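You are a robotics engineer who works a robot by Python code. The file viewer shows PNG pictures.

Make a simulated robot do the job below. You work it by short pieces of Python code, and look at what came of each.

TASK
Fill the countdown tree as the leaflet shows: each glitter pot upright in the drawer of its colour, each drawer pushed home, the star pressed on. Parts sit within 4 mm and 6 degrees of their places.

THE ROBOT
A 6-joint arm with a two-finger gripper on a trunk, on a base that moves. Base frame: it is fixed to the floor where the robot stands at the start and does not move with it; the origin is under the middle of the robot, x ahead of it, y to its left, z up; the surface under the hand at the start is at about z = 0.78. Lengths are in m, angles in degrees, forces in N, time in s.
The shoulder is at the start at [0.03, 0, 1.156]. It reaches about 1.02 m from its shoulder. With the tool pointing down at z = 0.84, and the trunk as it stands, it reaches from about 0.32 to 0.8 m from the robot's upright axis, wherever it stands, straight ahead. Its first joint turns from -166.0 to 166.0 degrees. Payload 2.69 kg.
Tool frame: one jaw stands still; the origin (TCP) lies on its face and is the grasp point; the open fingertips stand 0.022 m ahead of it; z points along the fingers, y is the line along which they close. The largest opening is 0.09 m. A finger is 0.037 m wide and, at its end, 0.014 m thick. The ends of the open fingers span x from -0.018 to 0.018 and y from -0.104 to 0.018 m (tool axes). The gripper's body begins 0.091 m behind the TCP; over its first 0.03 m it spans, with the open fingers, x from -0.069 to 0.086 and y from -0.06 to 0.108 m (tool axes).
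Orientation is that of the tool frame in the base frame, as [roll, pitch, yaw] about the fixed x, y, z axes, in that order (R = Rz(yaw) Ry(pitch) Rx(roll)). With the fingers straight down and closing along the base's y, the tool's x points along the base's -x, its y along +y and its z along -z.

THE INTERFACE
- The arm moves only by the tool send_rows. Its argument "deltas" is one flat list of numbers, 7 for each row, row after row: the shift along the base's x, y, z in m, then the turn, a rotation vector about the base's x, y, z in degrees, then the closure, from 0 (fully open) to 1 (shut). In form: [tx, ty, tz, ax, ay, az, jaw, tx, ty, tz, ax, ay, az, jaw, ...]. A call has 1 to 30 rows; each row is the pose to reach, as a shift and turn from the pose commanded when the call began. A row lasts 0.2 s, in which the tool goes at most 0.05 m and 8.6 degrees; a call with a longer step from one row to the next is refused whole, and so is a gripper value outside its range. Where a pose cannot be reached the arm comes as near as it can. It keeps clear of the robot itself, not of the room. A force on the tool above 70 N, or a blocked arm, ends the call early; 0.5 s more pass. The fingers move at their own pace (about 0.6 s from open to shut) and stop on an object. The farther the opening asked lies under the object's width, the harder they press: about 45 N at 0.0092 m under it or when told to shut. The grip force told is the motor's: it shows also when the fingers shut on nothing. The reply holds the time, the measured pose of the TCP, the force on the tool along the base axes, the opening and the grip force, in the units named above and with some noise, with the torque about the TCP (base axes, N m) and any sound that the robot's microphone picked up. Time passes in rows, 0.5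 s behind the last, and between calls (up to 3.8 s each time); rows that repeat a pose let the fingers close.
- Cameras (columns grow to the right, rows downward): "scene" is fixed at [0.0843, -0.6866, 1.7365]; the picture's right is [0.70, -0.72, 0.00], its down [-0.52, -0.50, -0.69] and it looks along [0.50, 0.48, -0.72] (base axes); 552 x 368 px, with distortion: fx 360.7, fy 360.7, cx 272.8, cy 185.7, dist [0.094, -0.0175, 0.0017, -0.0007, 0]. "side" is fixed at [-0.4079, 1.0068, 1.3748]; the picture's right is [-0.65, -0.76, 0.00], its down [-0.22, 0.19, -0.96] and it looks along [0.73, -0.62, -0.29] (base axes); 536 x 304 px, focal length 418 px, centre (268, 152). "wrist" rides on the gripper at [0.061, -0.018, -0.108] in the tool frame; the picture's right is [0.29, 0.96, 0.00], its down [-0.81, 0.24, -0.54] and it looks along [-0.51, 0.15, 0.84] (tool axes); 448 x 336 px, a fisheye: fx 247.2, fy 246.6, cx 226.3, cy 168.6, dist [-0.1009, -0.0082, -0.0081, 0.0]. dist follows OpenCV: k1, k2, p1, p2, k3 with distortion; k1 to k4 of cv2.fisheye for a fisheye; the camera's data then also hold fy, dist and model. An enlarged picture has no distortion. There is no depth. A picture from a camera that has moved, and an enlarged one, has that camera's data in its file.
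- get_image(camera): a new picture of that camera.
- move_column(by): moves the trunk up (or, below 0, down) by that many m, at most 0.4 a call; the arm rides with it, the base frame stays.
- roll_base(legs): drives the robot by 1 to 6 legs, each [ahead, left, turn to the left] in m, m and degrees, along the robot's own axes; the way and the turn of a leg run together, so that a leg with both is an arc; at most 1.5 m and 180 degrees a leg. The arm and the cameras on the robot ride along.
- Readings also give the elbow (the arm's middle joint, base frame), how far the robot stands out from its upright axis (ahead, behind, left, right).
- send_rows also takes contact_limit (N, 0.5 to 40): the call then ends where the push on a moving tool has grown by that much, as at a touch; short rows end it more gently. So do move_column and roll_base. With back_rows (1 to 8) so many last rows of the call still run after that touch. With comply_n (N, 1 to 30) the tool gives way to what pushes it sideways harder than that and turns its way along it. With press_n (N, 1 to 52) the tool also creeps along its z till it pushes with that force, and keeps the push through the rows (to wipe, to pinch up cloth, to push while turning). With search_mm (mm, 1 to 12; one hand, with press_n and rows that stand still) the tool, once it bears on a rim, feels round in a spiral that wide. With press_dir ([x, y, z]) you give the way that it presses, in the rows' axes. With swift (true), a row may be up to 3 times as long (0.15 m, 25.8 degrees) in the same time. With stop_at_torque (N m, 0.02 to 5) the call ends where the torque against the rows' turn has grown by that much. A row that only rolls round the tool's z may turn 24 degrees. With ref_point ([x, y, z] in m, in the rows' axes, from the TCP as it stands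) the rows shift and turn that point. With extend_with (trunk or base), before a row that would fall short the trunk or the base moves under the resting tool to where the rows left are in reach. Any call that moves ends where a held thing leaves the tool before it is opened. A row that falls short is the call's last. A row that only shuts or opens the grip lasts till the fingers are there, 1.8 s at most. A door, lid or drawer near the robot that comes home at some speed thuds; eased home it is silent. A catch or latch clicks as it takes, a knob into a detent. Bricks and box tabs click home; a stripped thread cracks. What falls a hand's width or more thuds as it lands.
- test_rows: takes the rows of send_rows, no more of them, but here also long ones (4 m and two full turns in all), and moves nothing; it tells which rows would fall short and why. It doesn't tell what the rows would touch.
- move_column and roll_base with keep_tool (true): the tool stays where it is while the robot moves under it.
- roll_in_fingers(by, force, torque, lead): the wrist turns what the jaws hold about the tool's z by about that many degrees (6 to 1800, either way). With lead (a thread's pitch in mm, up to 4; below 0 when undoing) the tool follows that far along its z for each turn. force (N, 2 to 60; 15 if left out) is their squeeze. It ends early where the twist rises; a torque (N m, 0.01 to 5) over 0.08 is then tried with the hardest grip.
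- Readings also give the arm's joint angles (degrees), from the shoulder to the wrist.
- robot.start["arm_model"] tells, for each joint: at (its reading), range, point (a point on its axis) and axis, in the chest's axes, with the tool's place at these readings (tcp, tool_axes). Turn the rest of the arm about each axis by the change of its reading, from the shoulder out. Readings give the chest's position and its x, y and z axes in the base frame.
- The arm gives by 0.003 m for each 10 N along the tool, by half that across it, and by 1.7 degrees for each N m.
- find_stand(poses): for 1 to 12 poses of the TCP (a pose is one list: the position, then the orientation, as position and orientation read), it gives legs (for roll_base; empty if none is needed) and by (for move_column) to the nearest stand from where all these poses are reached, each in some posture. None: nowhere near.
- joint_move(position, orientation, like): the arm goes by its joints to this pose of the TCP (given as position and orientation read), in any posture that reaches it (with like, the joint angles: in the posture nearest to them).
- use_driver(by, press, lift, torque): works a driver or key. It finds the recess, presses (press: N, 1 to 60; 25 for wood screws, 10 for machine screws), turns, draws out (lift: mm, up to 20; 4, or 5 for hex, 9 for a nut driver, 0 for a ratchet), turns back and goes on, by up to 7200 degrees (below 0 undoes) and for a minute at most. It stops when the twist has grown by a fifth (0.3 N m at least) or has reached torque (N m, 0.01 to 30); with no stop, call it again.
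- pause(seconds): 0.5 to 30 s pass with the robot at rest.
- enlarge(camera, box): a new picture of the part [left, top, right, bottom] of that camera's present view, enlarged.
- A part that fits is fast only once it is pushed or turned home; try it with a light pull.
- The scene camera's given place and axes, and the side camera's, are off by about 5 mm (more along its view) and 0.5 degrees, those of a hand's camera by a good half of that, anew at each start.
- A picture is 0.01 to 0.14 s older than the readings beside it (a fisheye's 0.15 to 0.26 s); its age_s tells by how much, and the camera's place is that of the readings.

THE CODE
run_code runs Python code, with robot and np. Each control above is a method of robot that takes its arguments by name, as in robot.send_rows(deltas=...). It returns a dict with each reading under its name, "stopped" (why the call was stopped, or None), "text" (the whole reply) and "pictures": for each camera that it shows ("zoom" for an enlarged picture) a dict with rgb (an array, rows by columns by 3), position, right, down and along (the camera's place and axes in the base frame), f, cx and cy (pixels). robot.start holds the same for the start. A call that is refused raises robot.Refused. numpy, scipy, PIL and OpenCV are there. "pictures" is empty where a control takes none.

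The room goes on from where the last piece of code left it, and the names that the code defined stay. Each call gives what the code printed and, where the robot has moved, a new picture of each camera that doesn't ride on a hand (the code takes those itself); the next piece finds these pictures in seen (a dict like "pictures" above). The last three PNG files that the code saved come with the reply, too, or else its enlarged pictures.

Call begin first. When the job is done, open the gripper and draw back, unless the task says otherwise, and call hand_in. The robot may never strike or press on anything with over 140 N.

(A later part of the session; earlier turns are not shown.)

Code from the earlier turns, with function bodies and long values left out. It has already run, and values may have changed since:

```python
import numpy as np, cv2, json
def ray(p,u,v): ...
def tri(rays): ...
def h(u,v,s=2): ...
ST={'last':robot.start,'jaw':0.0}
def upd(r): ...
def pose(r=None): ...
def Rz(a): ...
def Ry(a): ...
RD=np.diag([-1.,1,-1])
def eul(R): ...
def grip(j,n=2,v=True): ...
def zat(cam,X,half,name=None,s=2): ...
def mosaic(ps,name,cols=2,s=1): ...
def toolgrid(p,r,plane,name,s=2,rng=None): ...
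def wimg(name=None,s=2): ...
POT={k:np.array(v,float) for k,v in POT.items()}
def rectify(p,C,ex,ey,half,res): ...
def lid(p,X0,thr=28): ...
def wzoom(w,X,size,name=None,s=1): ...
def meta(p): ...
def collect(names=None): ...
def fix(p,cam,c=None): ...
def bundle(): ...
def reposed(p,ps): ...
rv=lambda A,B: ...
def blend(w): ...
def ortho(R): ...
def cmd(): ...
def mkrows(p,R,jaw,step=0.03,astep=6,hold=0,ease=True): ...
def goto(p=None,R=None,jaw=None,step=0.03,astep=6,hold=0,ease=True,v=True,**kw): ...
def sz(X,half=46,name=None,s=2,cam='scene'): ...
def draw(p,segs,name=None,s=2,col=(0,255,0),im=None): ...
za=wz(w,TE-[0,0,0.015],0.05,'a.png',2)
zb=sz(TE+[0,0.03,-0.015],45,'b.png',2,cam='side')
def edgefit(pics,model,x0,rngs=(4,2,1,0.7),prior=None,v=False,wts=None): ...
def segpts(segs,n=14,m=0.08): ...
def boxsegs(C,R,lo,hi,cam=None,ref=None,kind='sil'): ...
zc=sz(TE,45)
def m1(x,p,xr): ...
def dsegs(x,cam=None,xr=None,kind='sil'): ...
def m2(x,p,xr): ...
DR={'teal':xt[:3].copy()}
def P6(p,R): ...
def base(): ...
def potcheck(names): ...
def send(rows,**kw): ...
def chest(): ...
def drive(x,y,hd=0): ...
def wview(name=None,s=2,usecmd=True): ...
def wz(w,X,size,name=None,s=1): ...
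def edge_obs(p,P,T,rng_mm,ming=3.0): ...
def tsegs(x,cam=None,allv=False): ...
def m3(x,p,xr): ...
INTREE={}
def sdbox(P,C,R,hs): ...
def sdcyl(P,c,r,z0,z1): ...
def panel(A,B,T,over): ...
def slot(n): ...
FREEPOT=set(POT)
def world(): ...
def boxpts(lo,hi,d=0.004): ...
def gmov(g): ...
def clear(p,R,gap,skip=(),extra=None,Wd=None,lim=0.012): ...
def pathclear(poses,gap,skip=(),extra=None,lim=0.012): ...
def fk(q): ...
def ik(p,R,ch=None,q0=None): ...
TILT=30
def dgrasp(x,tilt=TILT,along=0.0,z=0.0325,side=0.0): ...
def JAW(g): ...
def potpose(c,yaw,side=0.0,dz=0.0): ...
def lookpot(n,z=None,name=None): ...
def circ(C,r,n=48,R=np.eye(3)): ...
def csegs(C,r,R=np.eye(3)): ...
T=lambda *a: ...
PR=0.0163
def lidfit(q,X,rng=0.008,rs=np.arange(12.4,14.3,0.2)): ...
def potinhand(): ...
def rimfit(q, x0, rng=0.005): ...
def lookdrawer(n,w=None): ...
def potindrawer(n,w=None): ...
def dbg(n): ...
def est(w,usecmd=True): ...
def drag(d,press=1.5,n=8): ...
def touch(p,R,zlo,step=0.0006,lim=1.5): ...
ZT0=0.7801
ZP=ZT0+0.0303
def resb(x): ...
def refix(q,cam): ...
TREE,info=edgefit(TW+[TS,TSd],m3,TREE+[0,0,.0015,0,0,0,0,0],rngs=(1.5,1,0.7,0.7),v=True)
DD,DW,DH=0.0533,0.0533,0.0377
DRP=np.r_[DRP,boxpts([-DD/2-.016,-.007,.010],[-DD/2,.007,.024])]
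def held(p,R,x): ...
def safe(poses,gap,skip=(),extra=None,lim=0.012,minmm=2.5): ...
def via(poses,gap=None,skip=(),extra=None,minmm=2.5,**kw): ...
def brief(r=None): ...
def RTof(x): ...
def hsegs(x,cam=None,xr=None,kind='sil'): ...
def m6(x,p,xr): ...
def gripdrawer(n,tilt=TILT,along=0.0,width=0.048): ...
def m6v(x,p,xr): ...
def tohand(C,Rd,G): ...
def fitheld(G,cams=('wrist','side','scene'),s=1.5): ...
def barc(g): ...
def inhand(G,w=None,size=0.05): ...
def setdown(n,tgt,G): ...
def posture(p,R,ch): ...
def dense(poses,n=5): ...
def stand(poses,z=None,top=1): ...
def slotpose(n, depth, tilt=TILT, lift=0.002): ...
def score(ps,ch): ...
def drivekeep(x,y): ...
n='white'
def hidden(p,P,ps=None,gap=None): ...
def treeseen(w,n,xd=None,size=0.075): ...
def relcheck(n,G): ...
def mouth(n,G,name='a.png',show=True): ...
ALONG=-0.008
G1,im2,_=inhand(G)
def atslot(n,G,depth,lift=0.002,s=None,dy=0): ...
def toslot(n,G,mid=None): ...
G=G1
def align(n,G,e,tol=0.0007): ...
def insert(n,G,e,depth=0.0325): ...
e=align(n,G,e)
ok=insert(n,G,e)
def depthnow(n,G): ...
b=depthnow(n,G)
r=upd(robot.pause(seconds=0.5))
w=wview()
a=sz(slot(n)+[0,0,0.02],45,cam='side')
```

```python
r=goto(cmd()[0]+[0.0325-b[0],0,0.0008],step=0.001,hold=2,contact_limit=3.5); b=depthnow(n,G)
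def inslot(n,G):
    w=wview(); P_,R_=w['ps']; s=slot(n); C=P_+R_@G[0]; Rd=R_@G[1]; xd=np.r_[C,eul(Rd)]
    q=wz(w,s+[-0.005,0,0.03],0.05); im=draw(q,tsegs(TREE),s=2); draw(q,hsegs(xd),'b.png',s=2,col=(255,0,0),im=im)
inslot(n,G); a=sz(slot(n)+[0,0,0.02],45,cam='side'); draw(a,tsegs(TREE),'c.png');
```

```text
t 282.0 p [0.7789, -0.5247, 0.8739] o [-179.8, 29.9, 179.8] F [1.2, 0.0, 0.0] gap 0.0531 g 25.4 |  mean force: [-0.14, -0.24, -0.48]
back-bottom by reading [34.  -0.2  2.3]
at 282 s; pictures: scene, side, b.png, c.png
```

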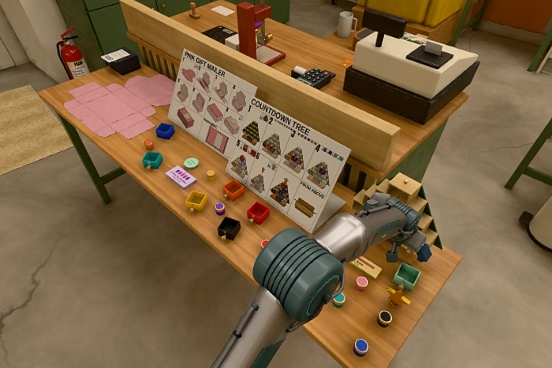

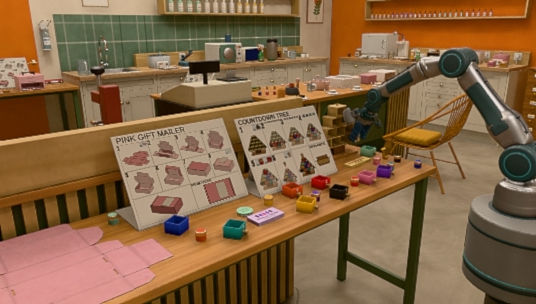

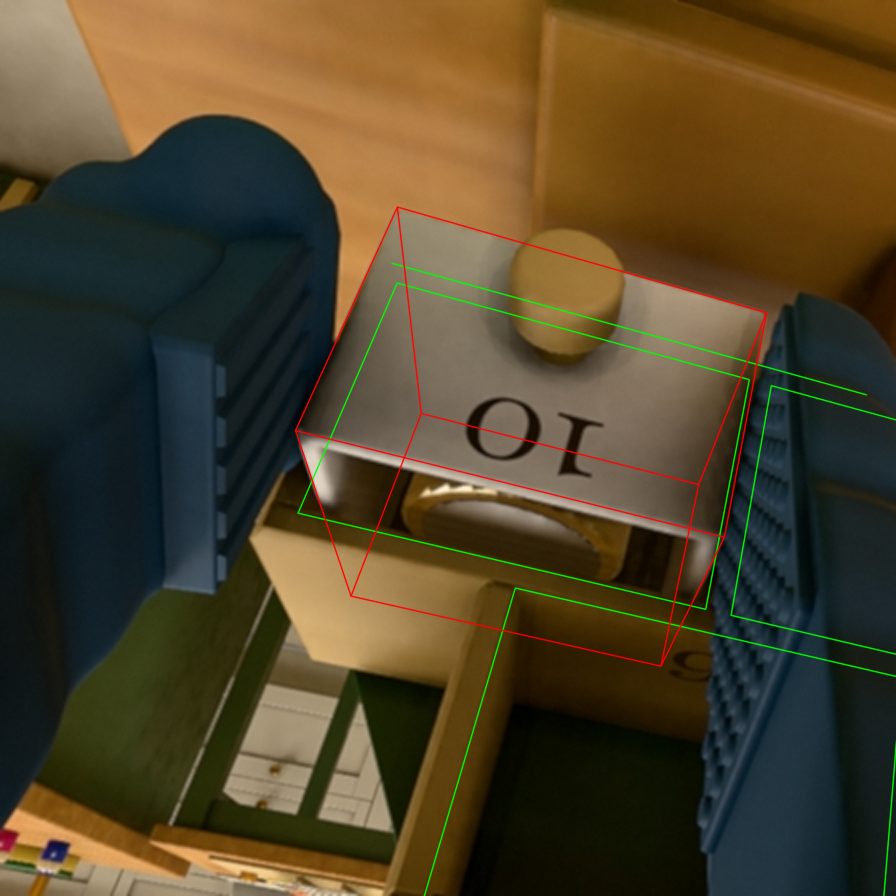

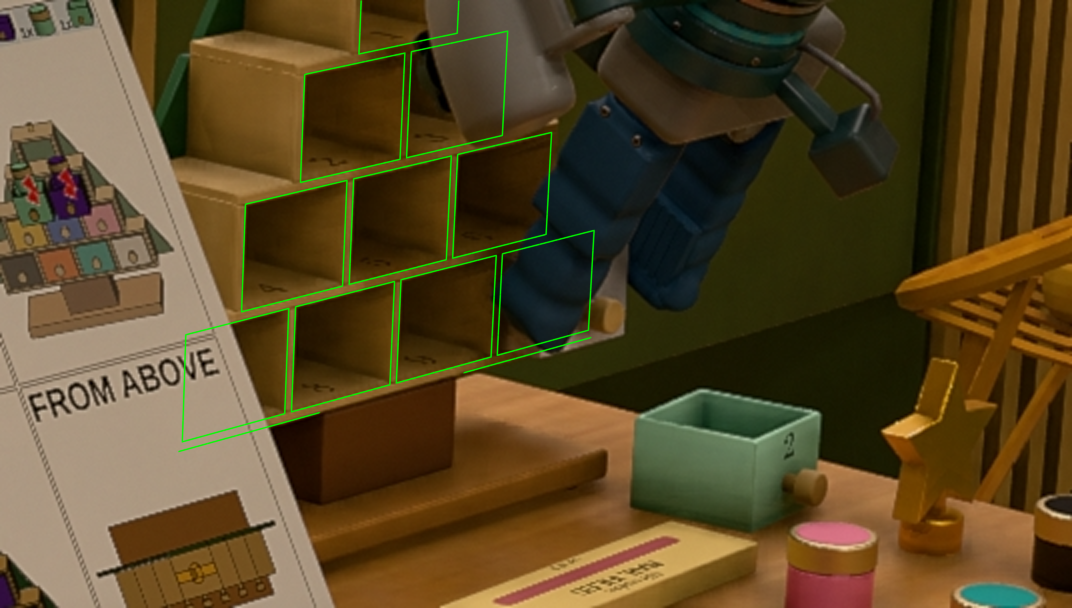

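```python
K,e_=tri([ray(refix(za,'wrist'),*h(414,194)),ray(refix(zb,'side'),*h(795,313)),ray(refix(zc,'scene'),*h(491,493))]); xk=DR['teal']; print('knob tip',Rz(-xk[2])@(K-np.r_[xk[:2],ZT0])*1000,e_)
def letgo(n):
    goto(cmd()[0]+[0,0,-0.0012],step=0.0006,hold=1,v=False)
    grip(JAW(0.062),n=2); p,R=cmd(); s_=R[:,1]*0.0025
    goto(p+s_,step=0.002,v=False); goto(p+s_+[-0.046,0,0.002],step=0.008,hold=1,v=False)
letgo(n)
w=wview(); q=wz(w,slot(n)+[-0.02,0,0.02],0.055); xd=np.r_[slot(n)+[0.033-DD/2,0,0],0,0,0]
im=draw(q,tsegs(TREE),s=2); draw(q,hsegs(xd),'a.png',s=2,col=(255,0,0),im=im)
a=sz(slot(n)+[0,0,0.02],46); draw(a,hsegs(xd),'b.png');
```

```text
knob tip [-40.9876  -0.4183  15.7002] [0.0005343508801263082, 0.0008188210071758892, 0.0011055710042773476]
t 283.9 p [0.7788, -0.5241, 0.8729] o [-179.9, 29.9, 179.7] F [0.2, 0.0, 0.1] gap 0.062 g 0.2 |  mean force: [-0.25, 0.22, -0.16]
at 287 s; pictures: scene, side, a.png, b.png
```

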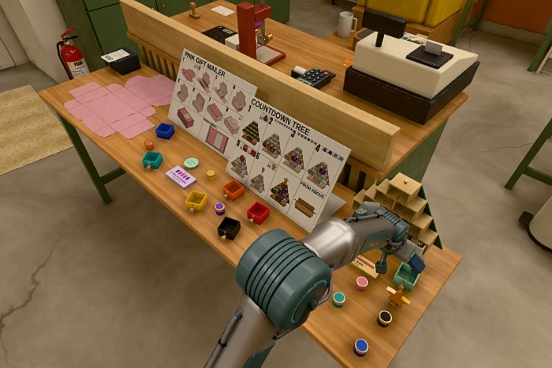

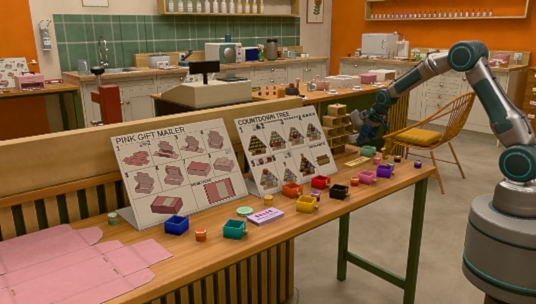

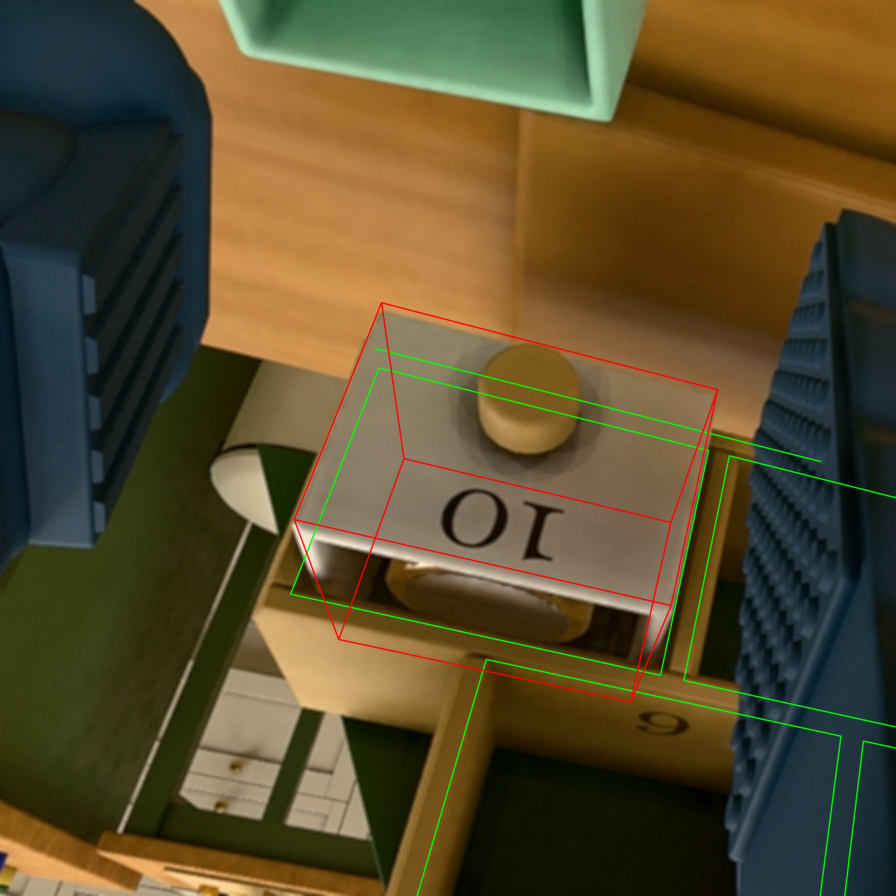

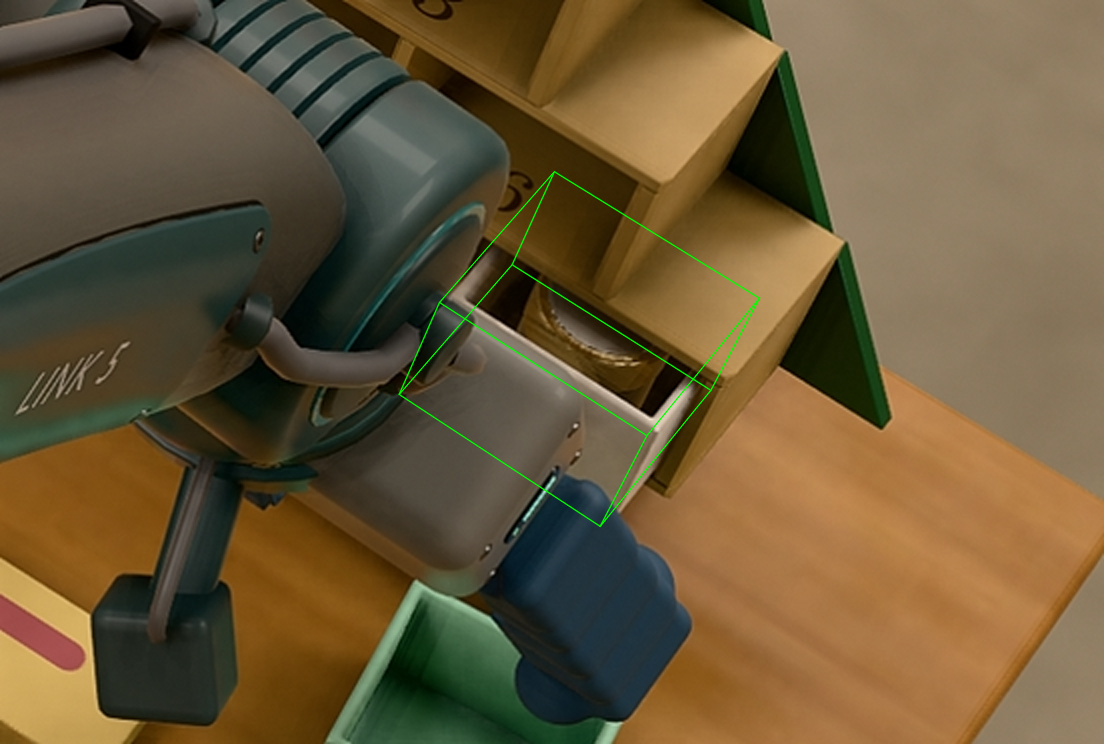

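```python
def pushpose(n,out,tilt=TILT):
    # fingertip's front corner on the knob of a drawer that stands `out` proud of home
    Rt=Rz(TREE[3]); R=Rt@Ry(-tilt)@RD; K=slot(n)+Rt@[0.0005-0.0145-out,0,0.0157+0.0008]
    return K-R@[-0.017,0.005,0.022],R
def pushhome(n,tilt=TILT):
    p,R=pushpose(n,0.033,tilt); goto(p,R,jaw=JAW(0.012),step=0.008,hold=2,v=False)
    w=wview(); q1=wz(w,slot(n)+[-0.03,0,0.02],0.045)
    p,R=pushpose(n,0.004,tilt); r=goto(p,R,step=0.0018,hold=1,contact_limit=2.5)
    if not r['stopped']:
        p,R=pushpose(n,-0.004,tilt); r=goto(p,R,step=0.0004,ease=False,contact_limit=1.8)
    r=upd(robot.pause(seconds=0.5)); print('past nominal home by mm',((pose()[0]-pushpose(n,0,tilt)[0])*1000).round(1),r['mean force'])
    w=wview(); q2=wz(w,slot(n)+[-0.005,0,0.02],0.045)
    return q1,q2
q1,q2=pushhome(n)
goto(cmd()[0]+[-0.03,0.03,0.01],jaw=JAW(0.06),step=0.008,hold=2,v=False)
mosaic([q1,q2],'a.png',2,1.5)
w=wview(); q=wz(w,slot(n)+[0,0,0.02],0.05); xd=np.r_[slot(n)+[DD/2,0,0],0,0,0]
im=draw(q,tsegs(TREE),s=2); draw(q,hsegs(xd),'b.png',s=2,col=(255,0,0),im=im)
a=sz(slot(n)+[0,0,0.02],46); draw(a,tsegs(TREE),'c.png');
```

```text
t 293.3 p [0.763, -0.5559, 0.8677] o [-179.8, 29.7, -179.8] F [-0.1, 0.5, -0.3] gap 0.0117 g 0.0 | 
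t 296.1 p [0.7669, -0.556, 0.8673] o [-179.8, 29.7, -179.8] F [0.6, -0.3, 0.0] gap 0.0117 g 0.1 | stopped in row 11: the force on the tool changed by as much as was ask
past nominal home by mm [0.3 0.  1. ] [-0.02, 0.39, 0.14]
at 299 s; pictures: scene, side, a.png, b.png, c.png
```

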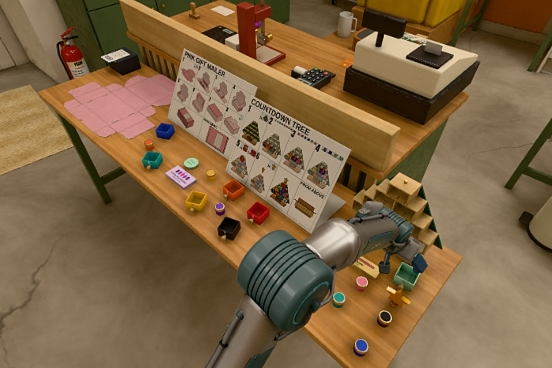

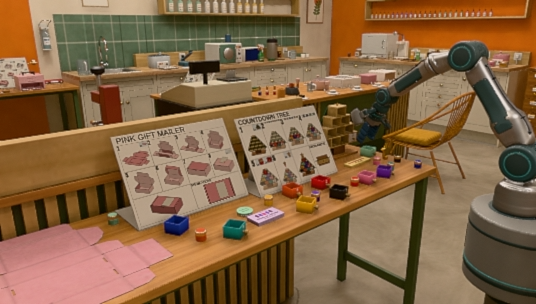

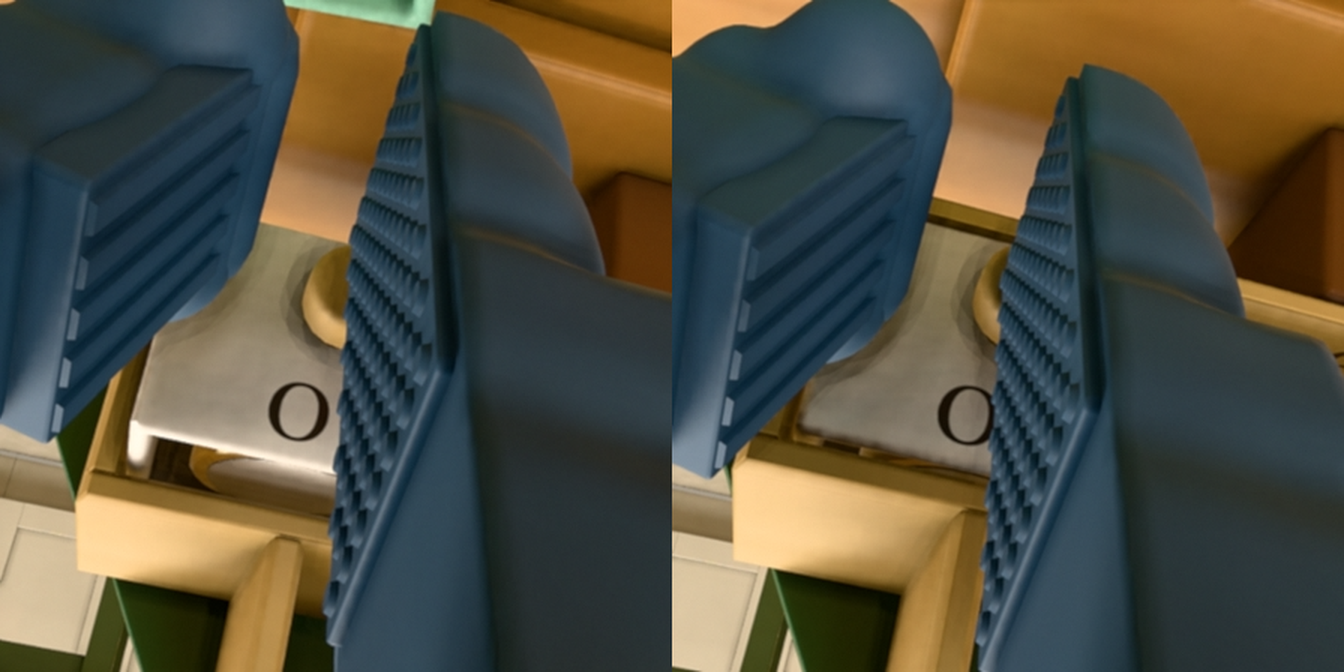

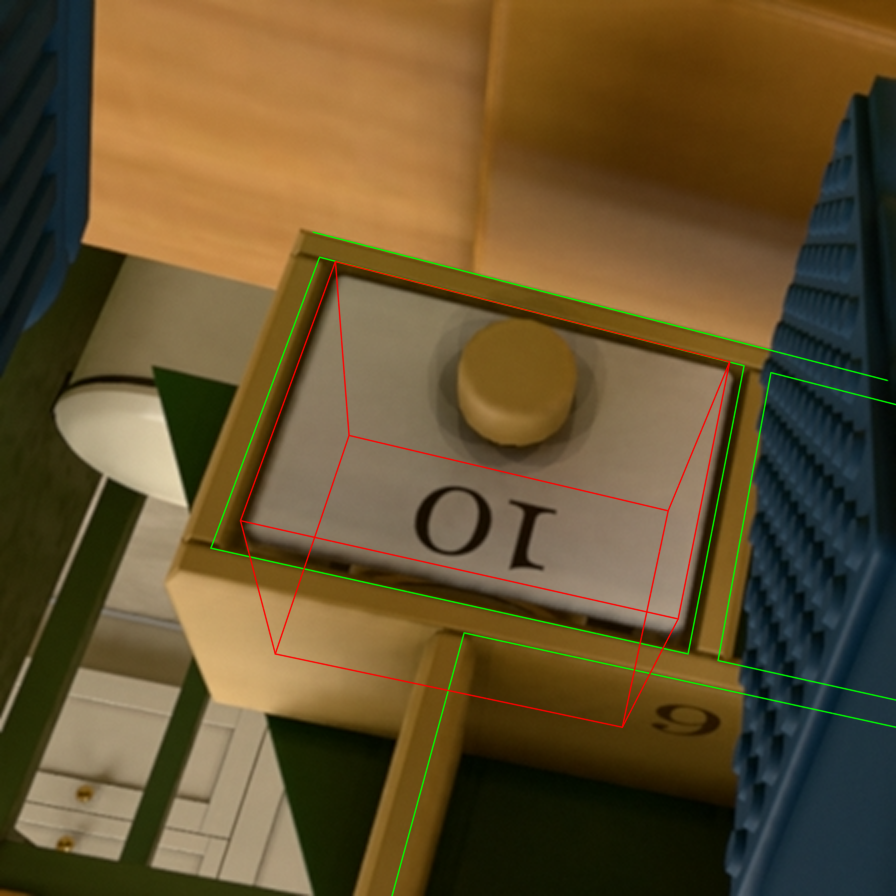

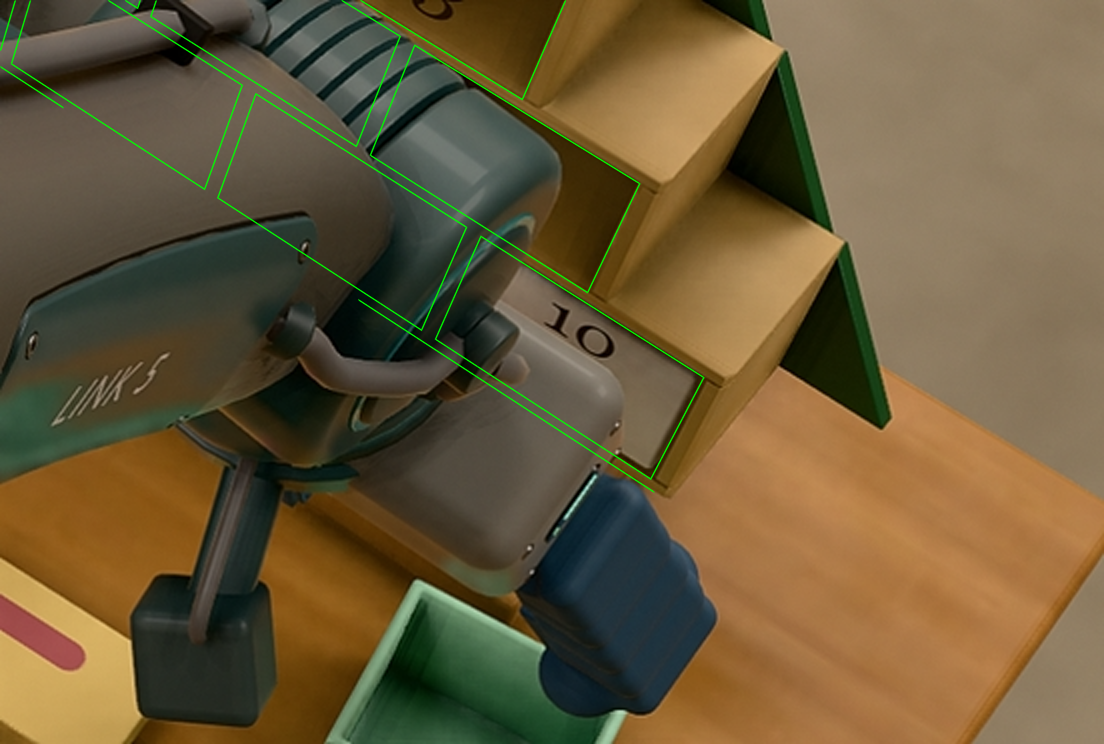

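```python
INTREE['white']=1
def pickpot(n,yaw,width=0.0297,pre=None):
    p,R=potpose(POT[n],yaw,0.003); p0,R0=cmd()
    L=(pre or [])+[(np.r_[p[:2],max(0.92,min(p0[2],0.95))],R),(p+[0,0,0.045],R)]
    via(L,gap=0.046,step=0.035,astep=7)
    w=wview(); q=wz(w,POT[n],0.035); C,rr,info=lidfit(q,POT[n],0.008); print('lid',((C-POT[n])*1000).round(1),round(rr*1000,2),info)
    assert info[0][2]>0.6
    POT[n]=C; p,R=potpose(C,yaw,0.003); safe([(p,R)],0.046,skip=['p_'+n])
    r=goto(p,R,step=0.005,hold=2,contact_limit=4,v=False)
    if r['stopped']: raise RuntimeError('touched')
    w=wview(); P_,R_=w['ps']; X=P_+R_@[0,-PR-0.003,0.0025]; q2=wz(w,X,0.035); Cc,rr,info=lidfit(q2,np.r_[X[:2],ZP],0.006); t=R_.T@(Cc-P_); print('before closing',(t*1000).round(1),round(rr*1000,2))
    d=R@np.array([t[0],t[1]+PR+0.0004,0]) if info[0][2]>0.6 else R@[0,-0.0026,0]
    assert np.linalg.norm(d)<0.007
    goto(cmd()[0]+d,R,step=0.001,hold=1,v=False)
    grip(JAW(0.037),v=False); grip(JAW(width),n=3)
    FREEPOT.discard(n)
    goto(cmd()[0]+[0,0,0.02],step=0.006,hold=1,v=False)
    tp,im=potinhand()
    return tp,[draw(q,csegs(C,rr),s=1),im]
n='teal'
via([(cmd()[0]+[-0.04,0,0.06],cmd()[1])])
print([posture(*potpose(np.r_[DR[n][:2],0],DR[n][2],dz=0.06),[0.03,by,0.937]) for by in (-0.24,-0.16,-0.1)])
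for yw in (0,15,33): print(yw,clear(*potpose(POT[n],yw,0.003),0.046))
tp,ims=pickpot(n,15); mosaic(ims,'a.png',2,1.5)
```

```text
at [0.6967, -0.5254, 0.9348] [179.8, 29.8, -179.9] q [2.4, 21.5, 0.0, 99.0, 3.1, 29.6, -5.1] gap 0.0599
[(np.float64(12.32651479170201), np.float64(96.48320010196466), np.float64(0.0)), (np.float64(47.492638679130664), np.float64(79.27887671352946), np.float64(0.0)), (np.float64(61.50294295983353), np.float64(72.85409860841374), np.float64(0.0))]
0 {'fix:table': 10.8, 'fix:p_teal': 3.0, 'mov:p_teal': 10.4}
15 {'fix:table': 10.8, 'fix:p_teal': 3.0, 'mov:p_teal': 10.4}
33 {'fix:table': 10.8, 'fix:p_teal': 3.0, 'mov:p_teal': 10.4}
at [0.542, -0.469, 0.8571] [-179.6, 0.2, -165.2] q [-4.1, 20.1, 0.0, 109.3, -0.3, 50.2, -10.8] gap 0.046
lid [1.  0.1 0. ] 13.41 [(48, 0.02, 1.0)]
before closing [  0.2 -18.2   2.9] 13.42
t 310.1 p [0.5426, -0.4695, 0.8119] o [-179.7, 0.0, -165.2] F [0.6, -0.1, -0.2] gap 0.0314 g 6.4 |  mean force: [-0.01, -0.18, 0.02]
pot in tool [  0.1 -15.9   2.5] 13.39 [(48, 0.02, 1.0)]
at 312 s; pictures: scene, side, a.png
```

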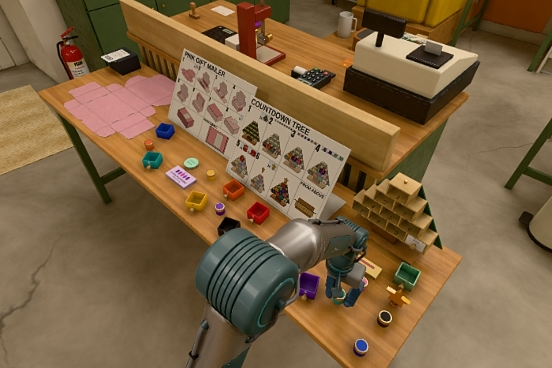

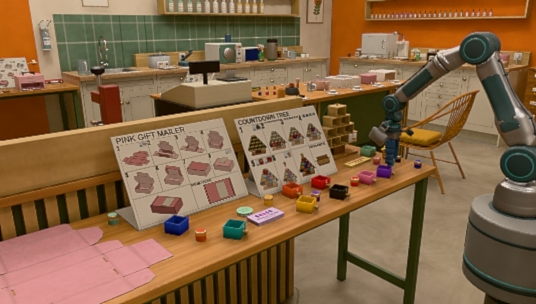

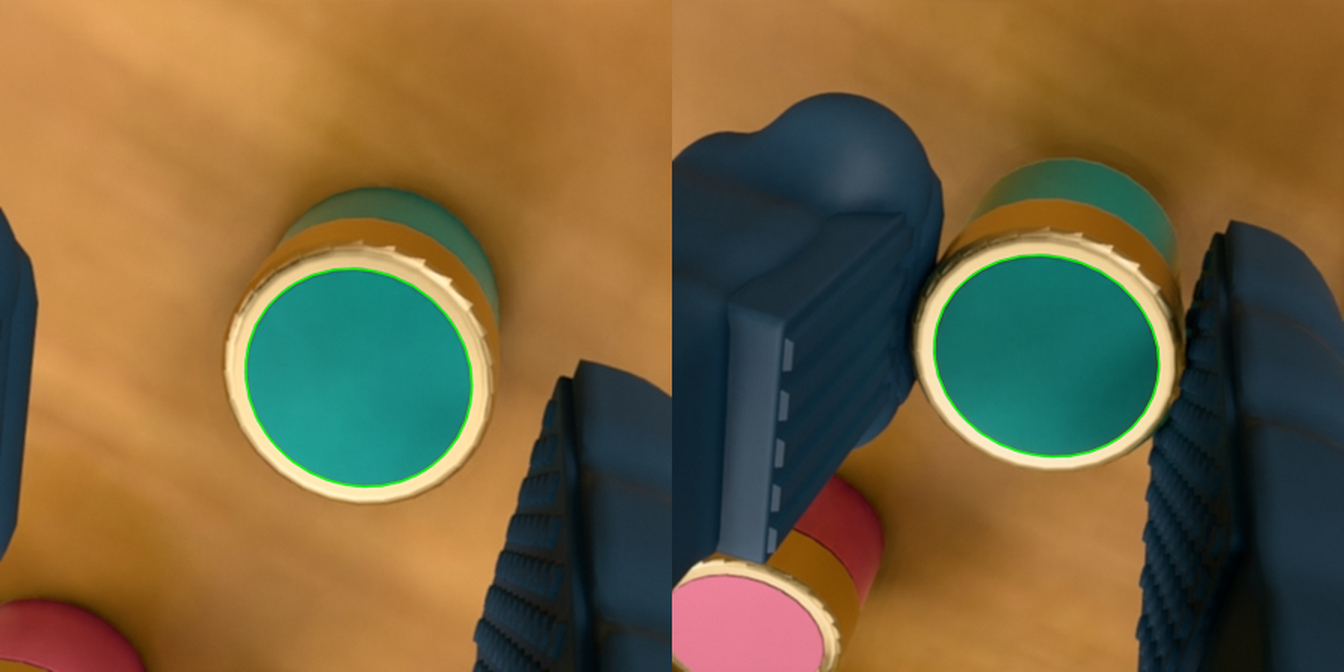

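```python
def potpts(tp): 
    t=np.linspace(0,2*np.pi,17)[:-1]; return np.array([[tp[0]+PR*np.cos(a),tp[1]+PR*np.sin(a),0.0025+z] for a in t for z in (0,.015,.0303)])
def sdrive(x,y,extra=None,skip=()):
    c=chest()[0]; p,R=cmd(); d=np.array([x-c[0],y-c[1],0]); cl=safe([(p+d,R)],ST['last']['finger_gap'],skip,extra,lim=0.03,minmm=15); return drive(x,y)
def overdrawer(n,tp,yaw=None):
    x=DR[n]; R=Rz(x[2] if yaw is None else yaw)@RD
    p=np.r_[x[:2],0.885]-R@np.r_[tp[:2],0]
    via([(p,R)],extra=potpts(tp),step=0.025,astep=5)
    via([(p-[0,0,0.022],R)],extra=potpts(tp),step=0.01)
    return relpot(n)
def relpot(n):
    w=wview(); P_,R_=w['ps']; X=P_+R_@[0,-PR,0.0025]
    q=wz(w,(X+np.r_[DR[n][:2],0.81])/2,0.055); q['held']=True
    Cc,rr,info=lidfit(q,X,0.005); tp=R_.T@(Cc-P_)
    q['occ']=[(Cc,np.eye(3),[-.0165,-.0165,-.031],[.0165,.0165,.001])]; q['held']=False
    x,i2=edgefit([q],m2,DR[n],rngs=(3,1.5,0.8),prior=[.002,.002,1]); off=Rz(-x[2])[:2,:2]@(Cc[:2]-x[:2])
    print('pot in tool',(tp*1000).round(1),round(rr*1000,2),'drawer d',((x-DR[n])*[1000,1000,1]).round(1),i2,'pot over drawer',(off*1000).round(1))
    return tp,x,off,draw(q,dsegs(x)+csegs(Cc,rr),s=1)
goto(np.r_[cmd()[0][:2],0.885],step=0.015,v=False)
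sdrive(0.03,-0.10,potpts(tp))
tp,im0=potinhand()
tp,x1,off,im=overdrawer(n,tp); mosaic([im0,im],'a.png',2,1.5)
```

```text
chest [ 0.0303 -0.1067  0.937 ] tcp [0.553, -0.0763, 0.8849] [-179.9, 0.0, -165.3]
pot in tool [  0.1 -15.9   2.5] 13.38 [(48, 0.03, 1.0)]
at [0.4995, 0.3775, 0.8857] [180.0, -0.3, -146.6] q [-48.0, 39.7, 0.0, 71.5, 0.0, 68.9, 14.2] gap 0.0314
at [0.5013, 0.3782, 0.8618] [179.9, 0.1, -146.6] q [-48.0, 40.5, 0.0, 73.7, 0.0, 65.4, 14.2] gap 0.0314
pot in tool [  0.5 -15.5   2.5] 13.19 drawer d [0.  0.8 1.1] [(45, 0.07, 0.45)] pot over drawer [0.4 0.5]
at 323 s; pictures: scene, side, a.png
```

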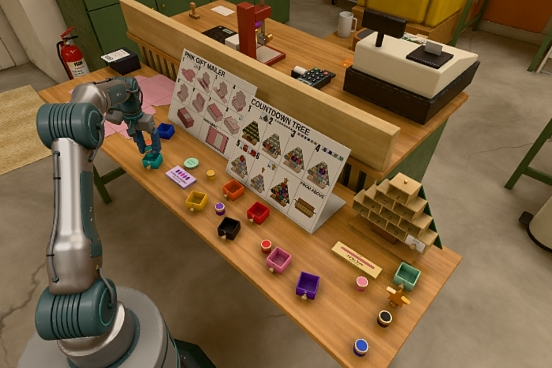

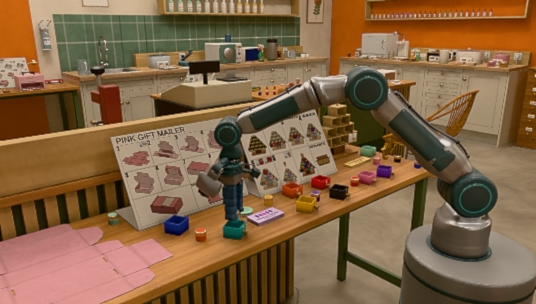

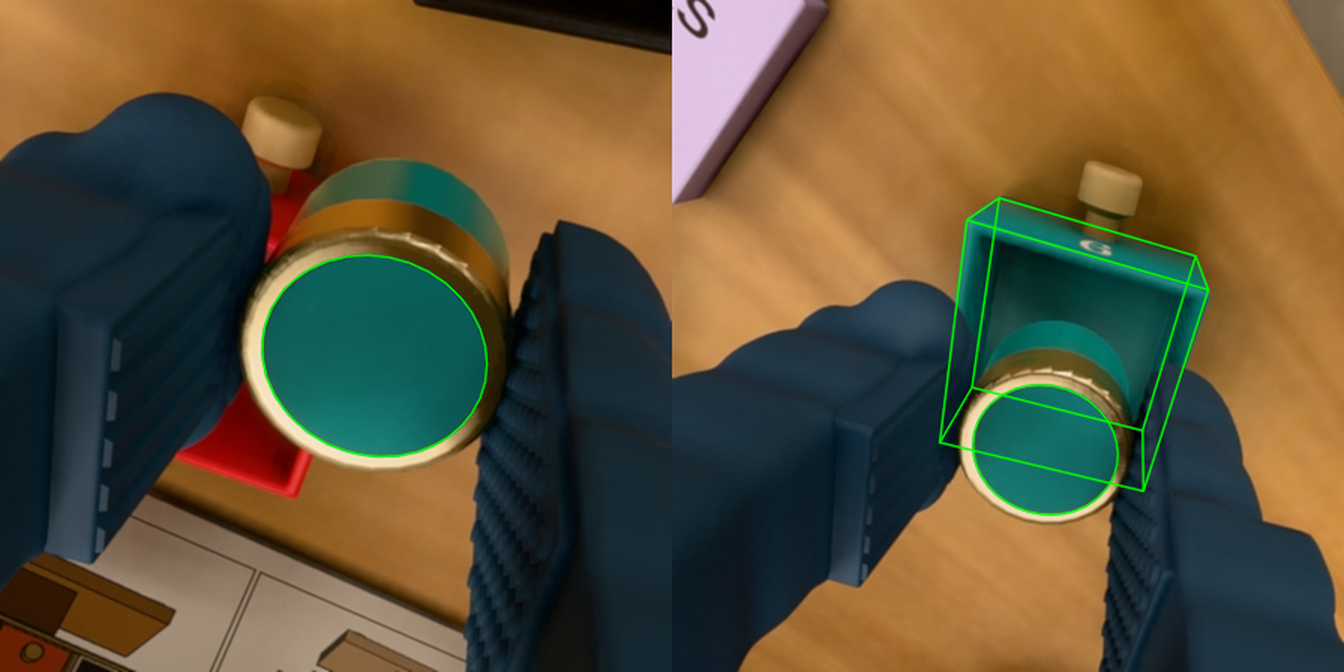

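```python
ZREL=ZT0+0.038+0.022+0.001
DROPS=[]
def viewpot(n,yaw=None):
    x=DR[n]; Rd=Rz(x[2] if yaw is None else yaw)
    p=cmd()[0]
    if p[2]<0.86: goto(np.r_[p[:2],0.865],step=0.008,v=False)
    via([(np.r_[x[:2],0.885]+Rd@[0.03,0.02,0],Rd@RD)],gap=0.06,step=0.02)
    x3,off,im=potindrawer(n); DR[n]=x3; return off,im
def droppot(n,off,aim=(0,0.0015),yaw=None):
    Rd=Rz(DR[n][2]); aim=np.array(aim)
    if yaw is not None: aim=Rz(yaw-DR[n][2])[:2,:2]@aim
    p=cmd()[0]+Rd@np.r_[aim-off,0]
    goto(np.r_[p[:2],ZREL+0.004],step=0.006,hold=2,contact_limit=2.5,v=False)
    tp,x1,off,im1=relpot(n)
    p=cmd()[0]+Rd@np.r_[(aim-off)*0.7,0]
    goto(np.r_[p[:2],ZREL],step=0.001,hold=2,contact_limit=1.5,v=False)
    tp,x1,off0,im1=relpot(n)
    grip(JAW(0.037),n=3); DR[n]=x1
    off,im2=viewpot(n,yaw); DROPS.append((n,off0,off)); print('moved in the fall',((off-off0)*1000).round(1))
    return off,[im1,im2]
off,ims=droppot(n,off); mosaic(ims,'a.png',2,1.5)
```

```text
pot in tool [  0.5 -15.5   2.5] 13.18 drawer d [0.2 1.1 1.3] [(41, 0.07, 0.4)] pot over drawer [-1.   1.3]
pot in tool [  0.5 -15.5   2.5] 13.18 drawer d [0.1 0.6 1.2] [(43, 0.07, 0.43)] pot over drawer [-0.5  1.4]
t 327.1 p [0.5001, 0.3778, 0.8406] o [-180.0, 0.0, -146.6] F [0.0, 0.1, -0.3] gap 0.0364 g 0.0 |  mean force: [-0.06, 0.07, -0.01]
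at [0.5211, 0.3971, 0.8845] [-180.0, -0.1, -145.6] q [-47.7, 44.4, 0.0, 63.0, 0.0, 72.5, 12.9] gap 0.0608
teal drawer [ 0.5077  0.3625 33.4775] [-1.2 -0.8 -1.1] [(55, 0.11, 0.5)] pot offset mm [ 5.8 -4.8] 13.5 [(48, 0.02, 1.0)]
moved in the fall [ 6.4 -6.2]
at 330 s; pictures: scene, side, a.png
```

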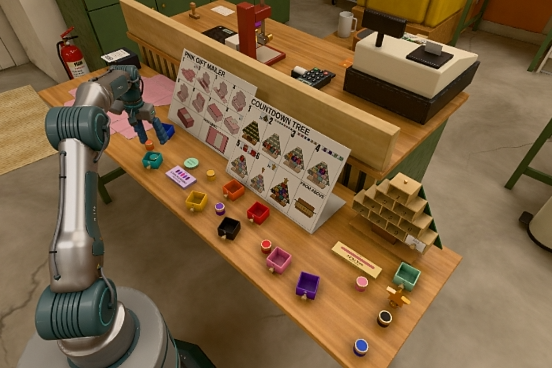

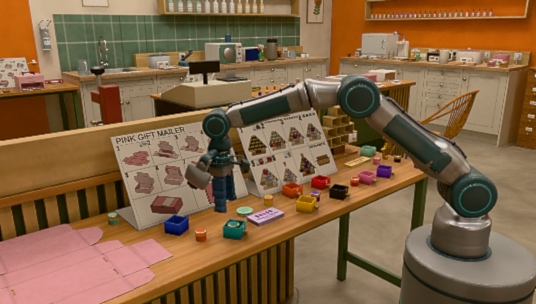

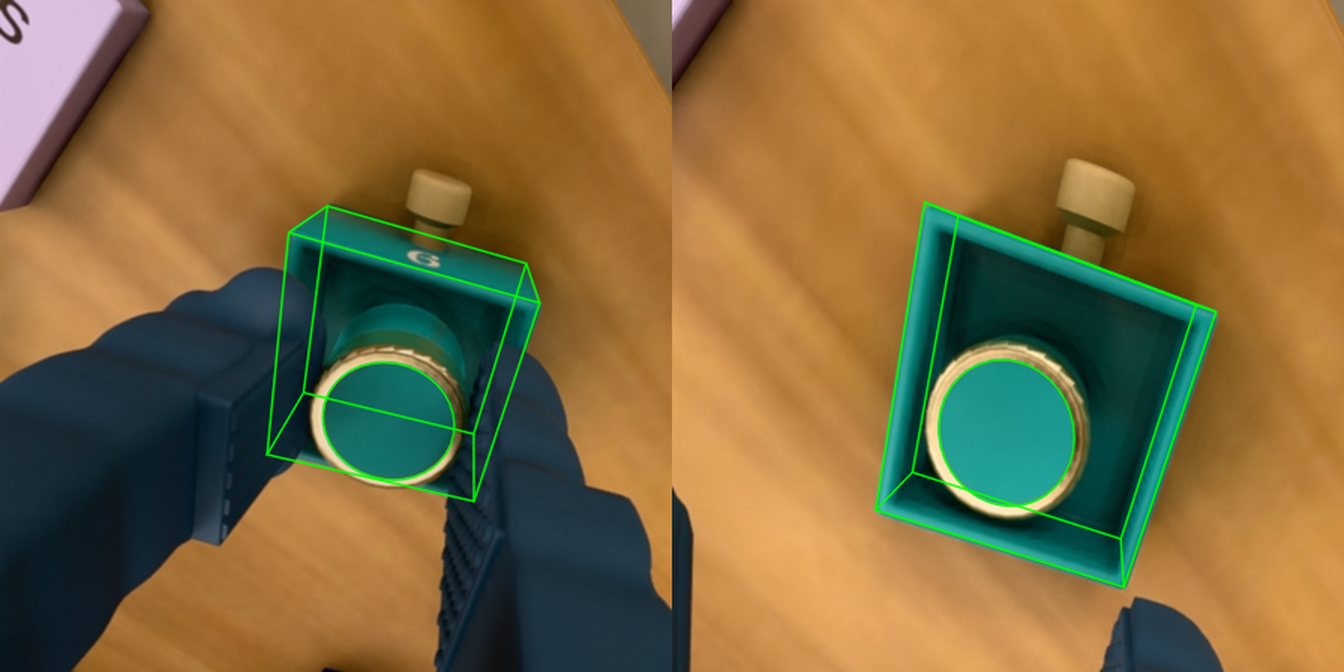

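```python
def centre(n,off,yaw=None,tol=0.0016):
    ims=[]
    for it in range(3):
        if np.linalg.norm(off)<tol: break
        x=DR[n]; Rd=Rz(x[2]); Rh=Rz(x[2] if yaw is None else yaw); R=Rh@RD
        o=Rh.T@Rd@np.r_[off,0]   # offset in the hand's axes
        start=np.r_[x[:2],0]+Rh@[o[0]/2,o[1]+np.clip(o[1]*0.4,-.002,.002)-0.007,0]
        via([(start+[0,0,0.865],R)],gap=0.008,step=0.015)
        goto(start+[0,0,0.8435],R,step=0.007,hold=2,v=False)
        r=goto(start+[0,0,0.831],R,step=0.0006,ease=False,contact_limit=1.5,v=False); z=pose()[0][2]
        if not r['stopped'] or z>0.8385: print('odd touch at',z); goto(cmd()[0]+[0,0,0.02],step=0.004,v=False); break
        drag(Rd@np.r_[-off*1.05,0])
        goto(cmd()[0]+[0,0,0.010],R,step=0.002,v=False)
        off,im=viewpot(n,yaw); ims.append(im)
    return off,ims
off,ims=centre(n,off); mosaic(ims,'a.png',2,1.5)
```

```text
at [0.5181, 0.3508, 0.8645] [179.9, 0.2, -146.5] q [-45.3, 39.3, 0.0, 75.3, 0.1, 64.9, 11.4] gap 0.0072
t 337.0 p [0.5177, 0.3518, 0.8364] o [179.9, 0.2, -146.5] F [0.4, 0.4, 0.7] gap 0.0072 g 0.2 | stopped in row 16: the force on the tool changed by as much as was ask
note: read-cmd [ 0.6  1.3 -0.4]
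t 339.4 p [0.5104, 0.3539, 0.836] o [179.9, 0.2, -146.5] F [0.2, 0.1, 2.1] gap 0.0072 g 0.0 | 
at [0.521, 0.3946, 0.8854] [-180.0, -0.2, -146.7] q [-47.7, 44.1, 0.0, 63.4, 0.0, 72.4, 13.8] gap 0.0593
teal drawer [ 0.5088  0.3629 33.3756] [ 1.1  0.4 -0.1] [(69, 0.06, 0.67)] pot offset mm [-0.9 -0.2] 13.55 [(48, 0.02, 1.0)]
at 345 s; pictures: scene, side, a.png
```

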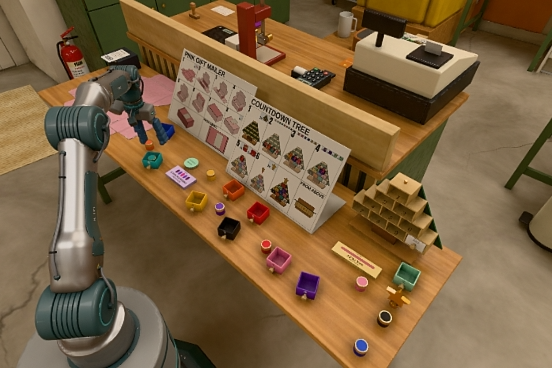

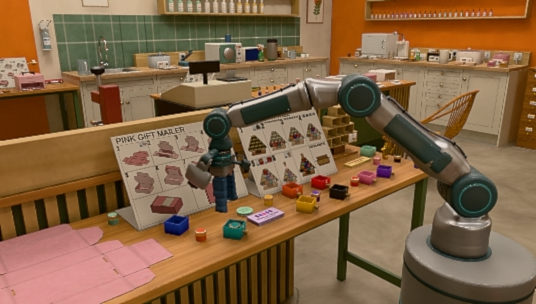

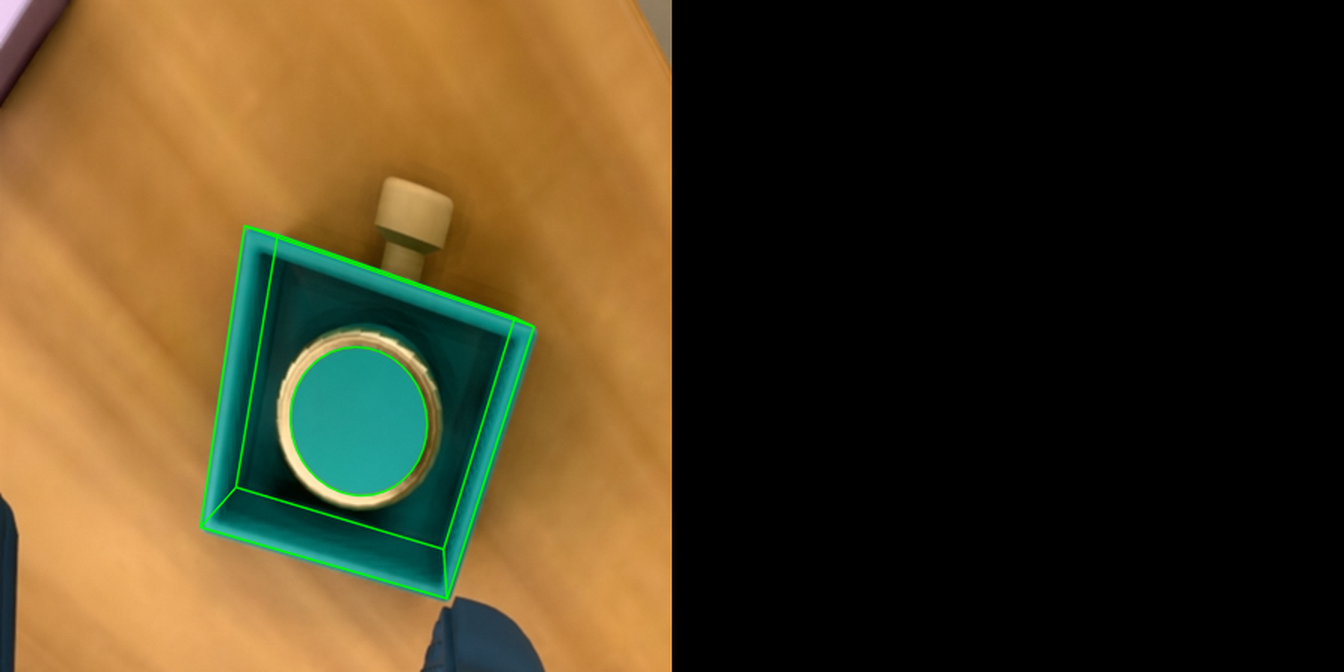

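```python
def nomG(tilt=TILT,along=-0.008):
    x=np.zeros(3); p,R=dgrasp(x,tilt,along); return (R.T@(np.r_[0,0,ZT0]-p),R.T)
def route(n,G,start):
    p,R=start; a=atslot(n,G,-0.03); zt=max(a[0][2]+0.03,0.93)
    mid=[(np.array([0.60,-0.40,max(zt,0.95)]),a[1])] if p[1]>-0.25 else []
    return [(np.r_[p[:2],0.93],R)]+mid+[(np.r_[a[0][:2],zt],a[1]),atslot(n,G,-0.012)]
def plandrawer(n,tilt=TILT):
    G=nomG(tilt); g=dgrasp(DR[n],tilt,ALONG); L=[g]+route(n,G,g)+[atslot(n,G,0.033)]
    print('grasp clear',clear(*dgrasp(DR[n],tilt,ALONG,side=0.003),0.064,skip=['table','d_'+n]),'route',pathclear(L[:-1],0.053,skip=['table','d_'+n],extra=DRP@G[1].T+G[0]),'end',clear(*L[-1],0.062),'push',clear(*pushpose(n,-0.002,tilt),0.012))
    return stand(L,top=2)
def pickdrawer(n,tilt=TILT,pre=None):
    p,R=dgrasp(DR[n],tilt,ALONG,side=0.003)
    via((pre or [])+[(p+[0,0,0.11],R),(p+[0,0,0.045],R)],gap=0.064,astep=7)
    x2,off,im=potindrawer(n); assert np.linalg.norm(x2[:2]-DR[n][:2])<0.005; DR[n]=x2
    p,R=dgrasp(DR[n],tilt,ALONG,side=0.003); via([(p+[0,0,0.03],R)],step=0.01,minmm=1.5); safe([(p,R)],0.064,skip=['d_'+n,'table'])
    G=gripdrawer(n,tilt,ALONG)
    goto(cmd()[0]+[0,0,0.012],step=0.004,hold=1,v=False)
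    G1,im1,_=inhand(G)
    return G1,[im,im1]
def toslot(n,G):
    via(route(n,G,cmd()),skip=['d_'+n],extra=DRP@G[1].T+G[0],step=0.02,astep=4)
    goto(*atslot(n,G,-0.003),step=0.002,hold=2,contact_limit=2.5,v=False)
    return mouth(n,G)
st=plandrawer(n)
```

```text
grasp clear {'mov:nails': 11.0} route {'held:tree': 12.0} end {'fix:tree': 3.4, 'mov:k_white': 5.4, 'mov:tree': 5.2} push {}
here 15.8 best [[0.0, -0.24, 23.8, 59.0, 106.0, 31.0], [0.04, -0.28, 22.2, 59.0, 112.0, 30.0]]
at 345 s; pictures: none, as the robot has not moved
```

```python
def letgo(n):
    goto(cmd()[0]+[0,0,-0.001],step=0.0006,hold=1,v=False)
    grip(JAW(0.060),n=2); p,R=cmd(); s_=R[:,1]*0.0025
    goto(p+s_,step=0.002,v=False); goto(p+s_+[-0.046,0,0.002],step=0.008,hold=1,v=False)
goto(np.r_[cmd()[0][:2],0.93],v=False)
sdrive(*st)
G,ims=pickdrawer(n); mosaic(ims,'b.png',2,1.5)
G2,s2,xd,e=toslot(n,G)
```

```text
chest [ 0.002  -0.2402  0.9372] tcp [0.4888, 0.2645, 0.9286] [179.9, -0.3, -146.0]
at [0.4639, 0.3672, 0.8565] [180.0, 30.1, -146.8] q [-58.4, 40.2, 0.0, 80.4, -22.7, 33.5, 41.4] gap 0.0636
teal drawer [ 0.5089  0.3632 33.3534] [ 0.1  0.2 -0. ] [(80, 0.09, 0.93)] pot offset mm [-0.9 -0.8] 13.44 [(48, 0.02, 1.0)]
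clear {'fix:d_teal': 4.8}
at [0.4629, 0.3679, 0.843] [180.0, 30.1, -146.8] q [-58.4, 41.2, 0.0, 80.9, -23.7, 32.1, 42.5] gap 0.0636
t 358.4 p [0.4649, 0.3659, 0.8134] o [-179.9, 30.0, -146.8] F [-0.6, 0.1, 0.6] gap 0.053 g 24.1 |  mean force: [0.26, -0.34, 0.09]
in hand: shift [ 1.1  0.7 -0.7] rpy [ 0.2 -0.1 33.9] bottom [0.5091 0.3635 0.7923] [(86, 0.03, 0.69)]
clear {'held:tree': 12.0}
at [0.7318, -0.4634, 0.8734] [-179.6, 29.9, 179.4] q [20.6, 37.3, 0.0, 83.0, 18.1, 32.4, -33.0] gap 0.053
in hand: shift [-0.4 -0.   0.1] rpy [-0.3  0.1 -0.4] bottom [ 0.7761 -0.4893  0.8407] [(86, 0.04, 0.71)]
slot seen [ 0.   0.3 -0.5] (168, 0.13) back-bottom rel. slot [-3.6  0.1  2. ] front [-56.9   0.5   2.1]
at 379 s; pictures: scene, side, b.png, a.png
```

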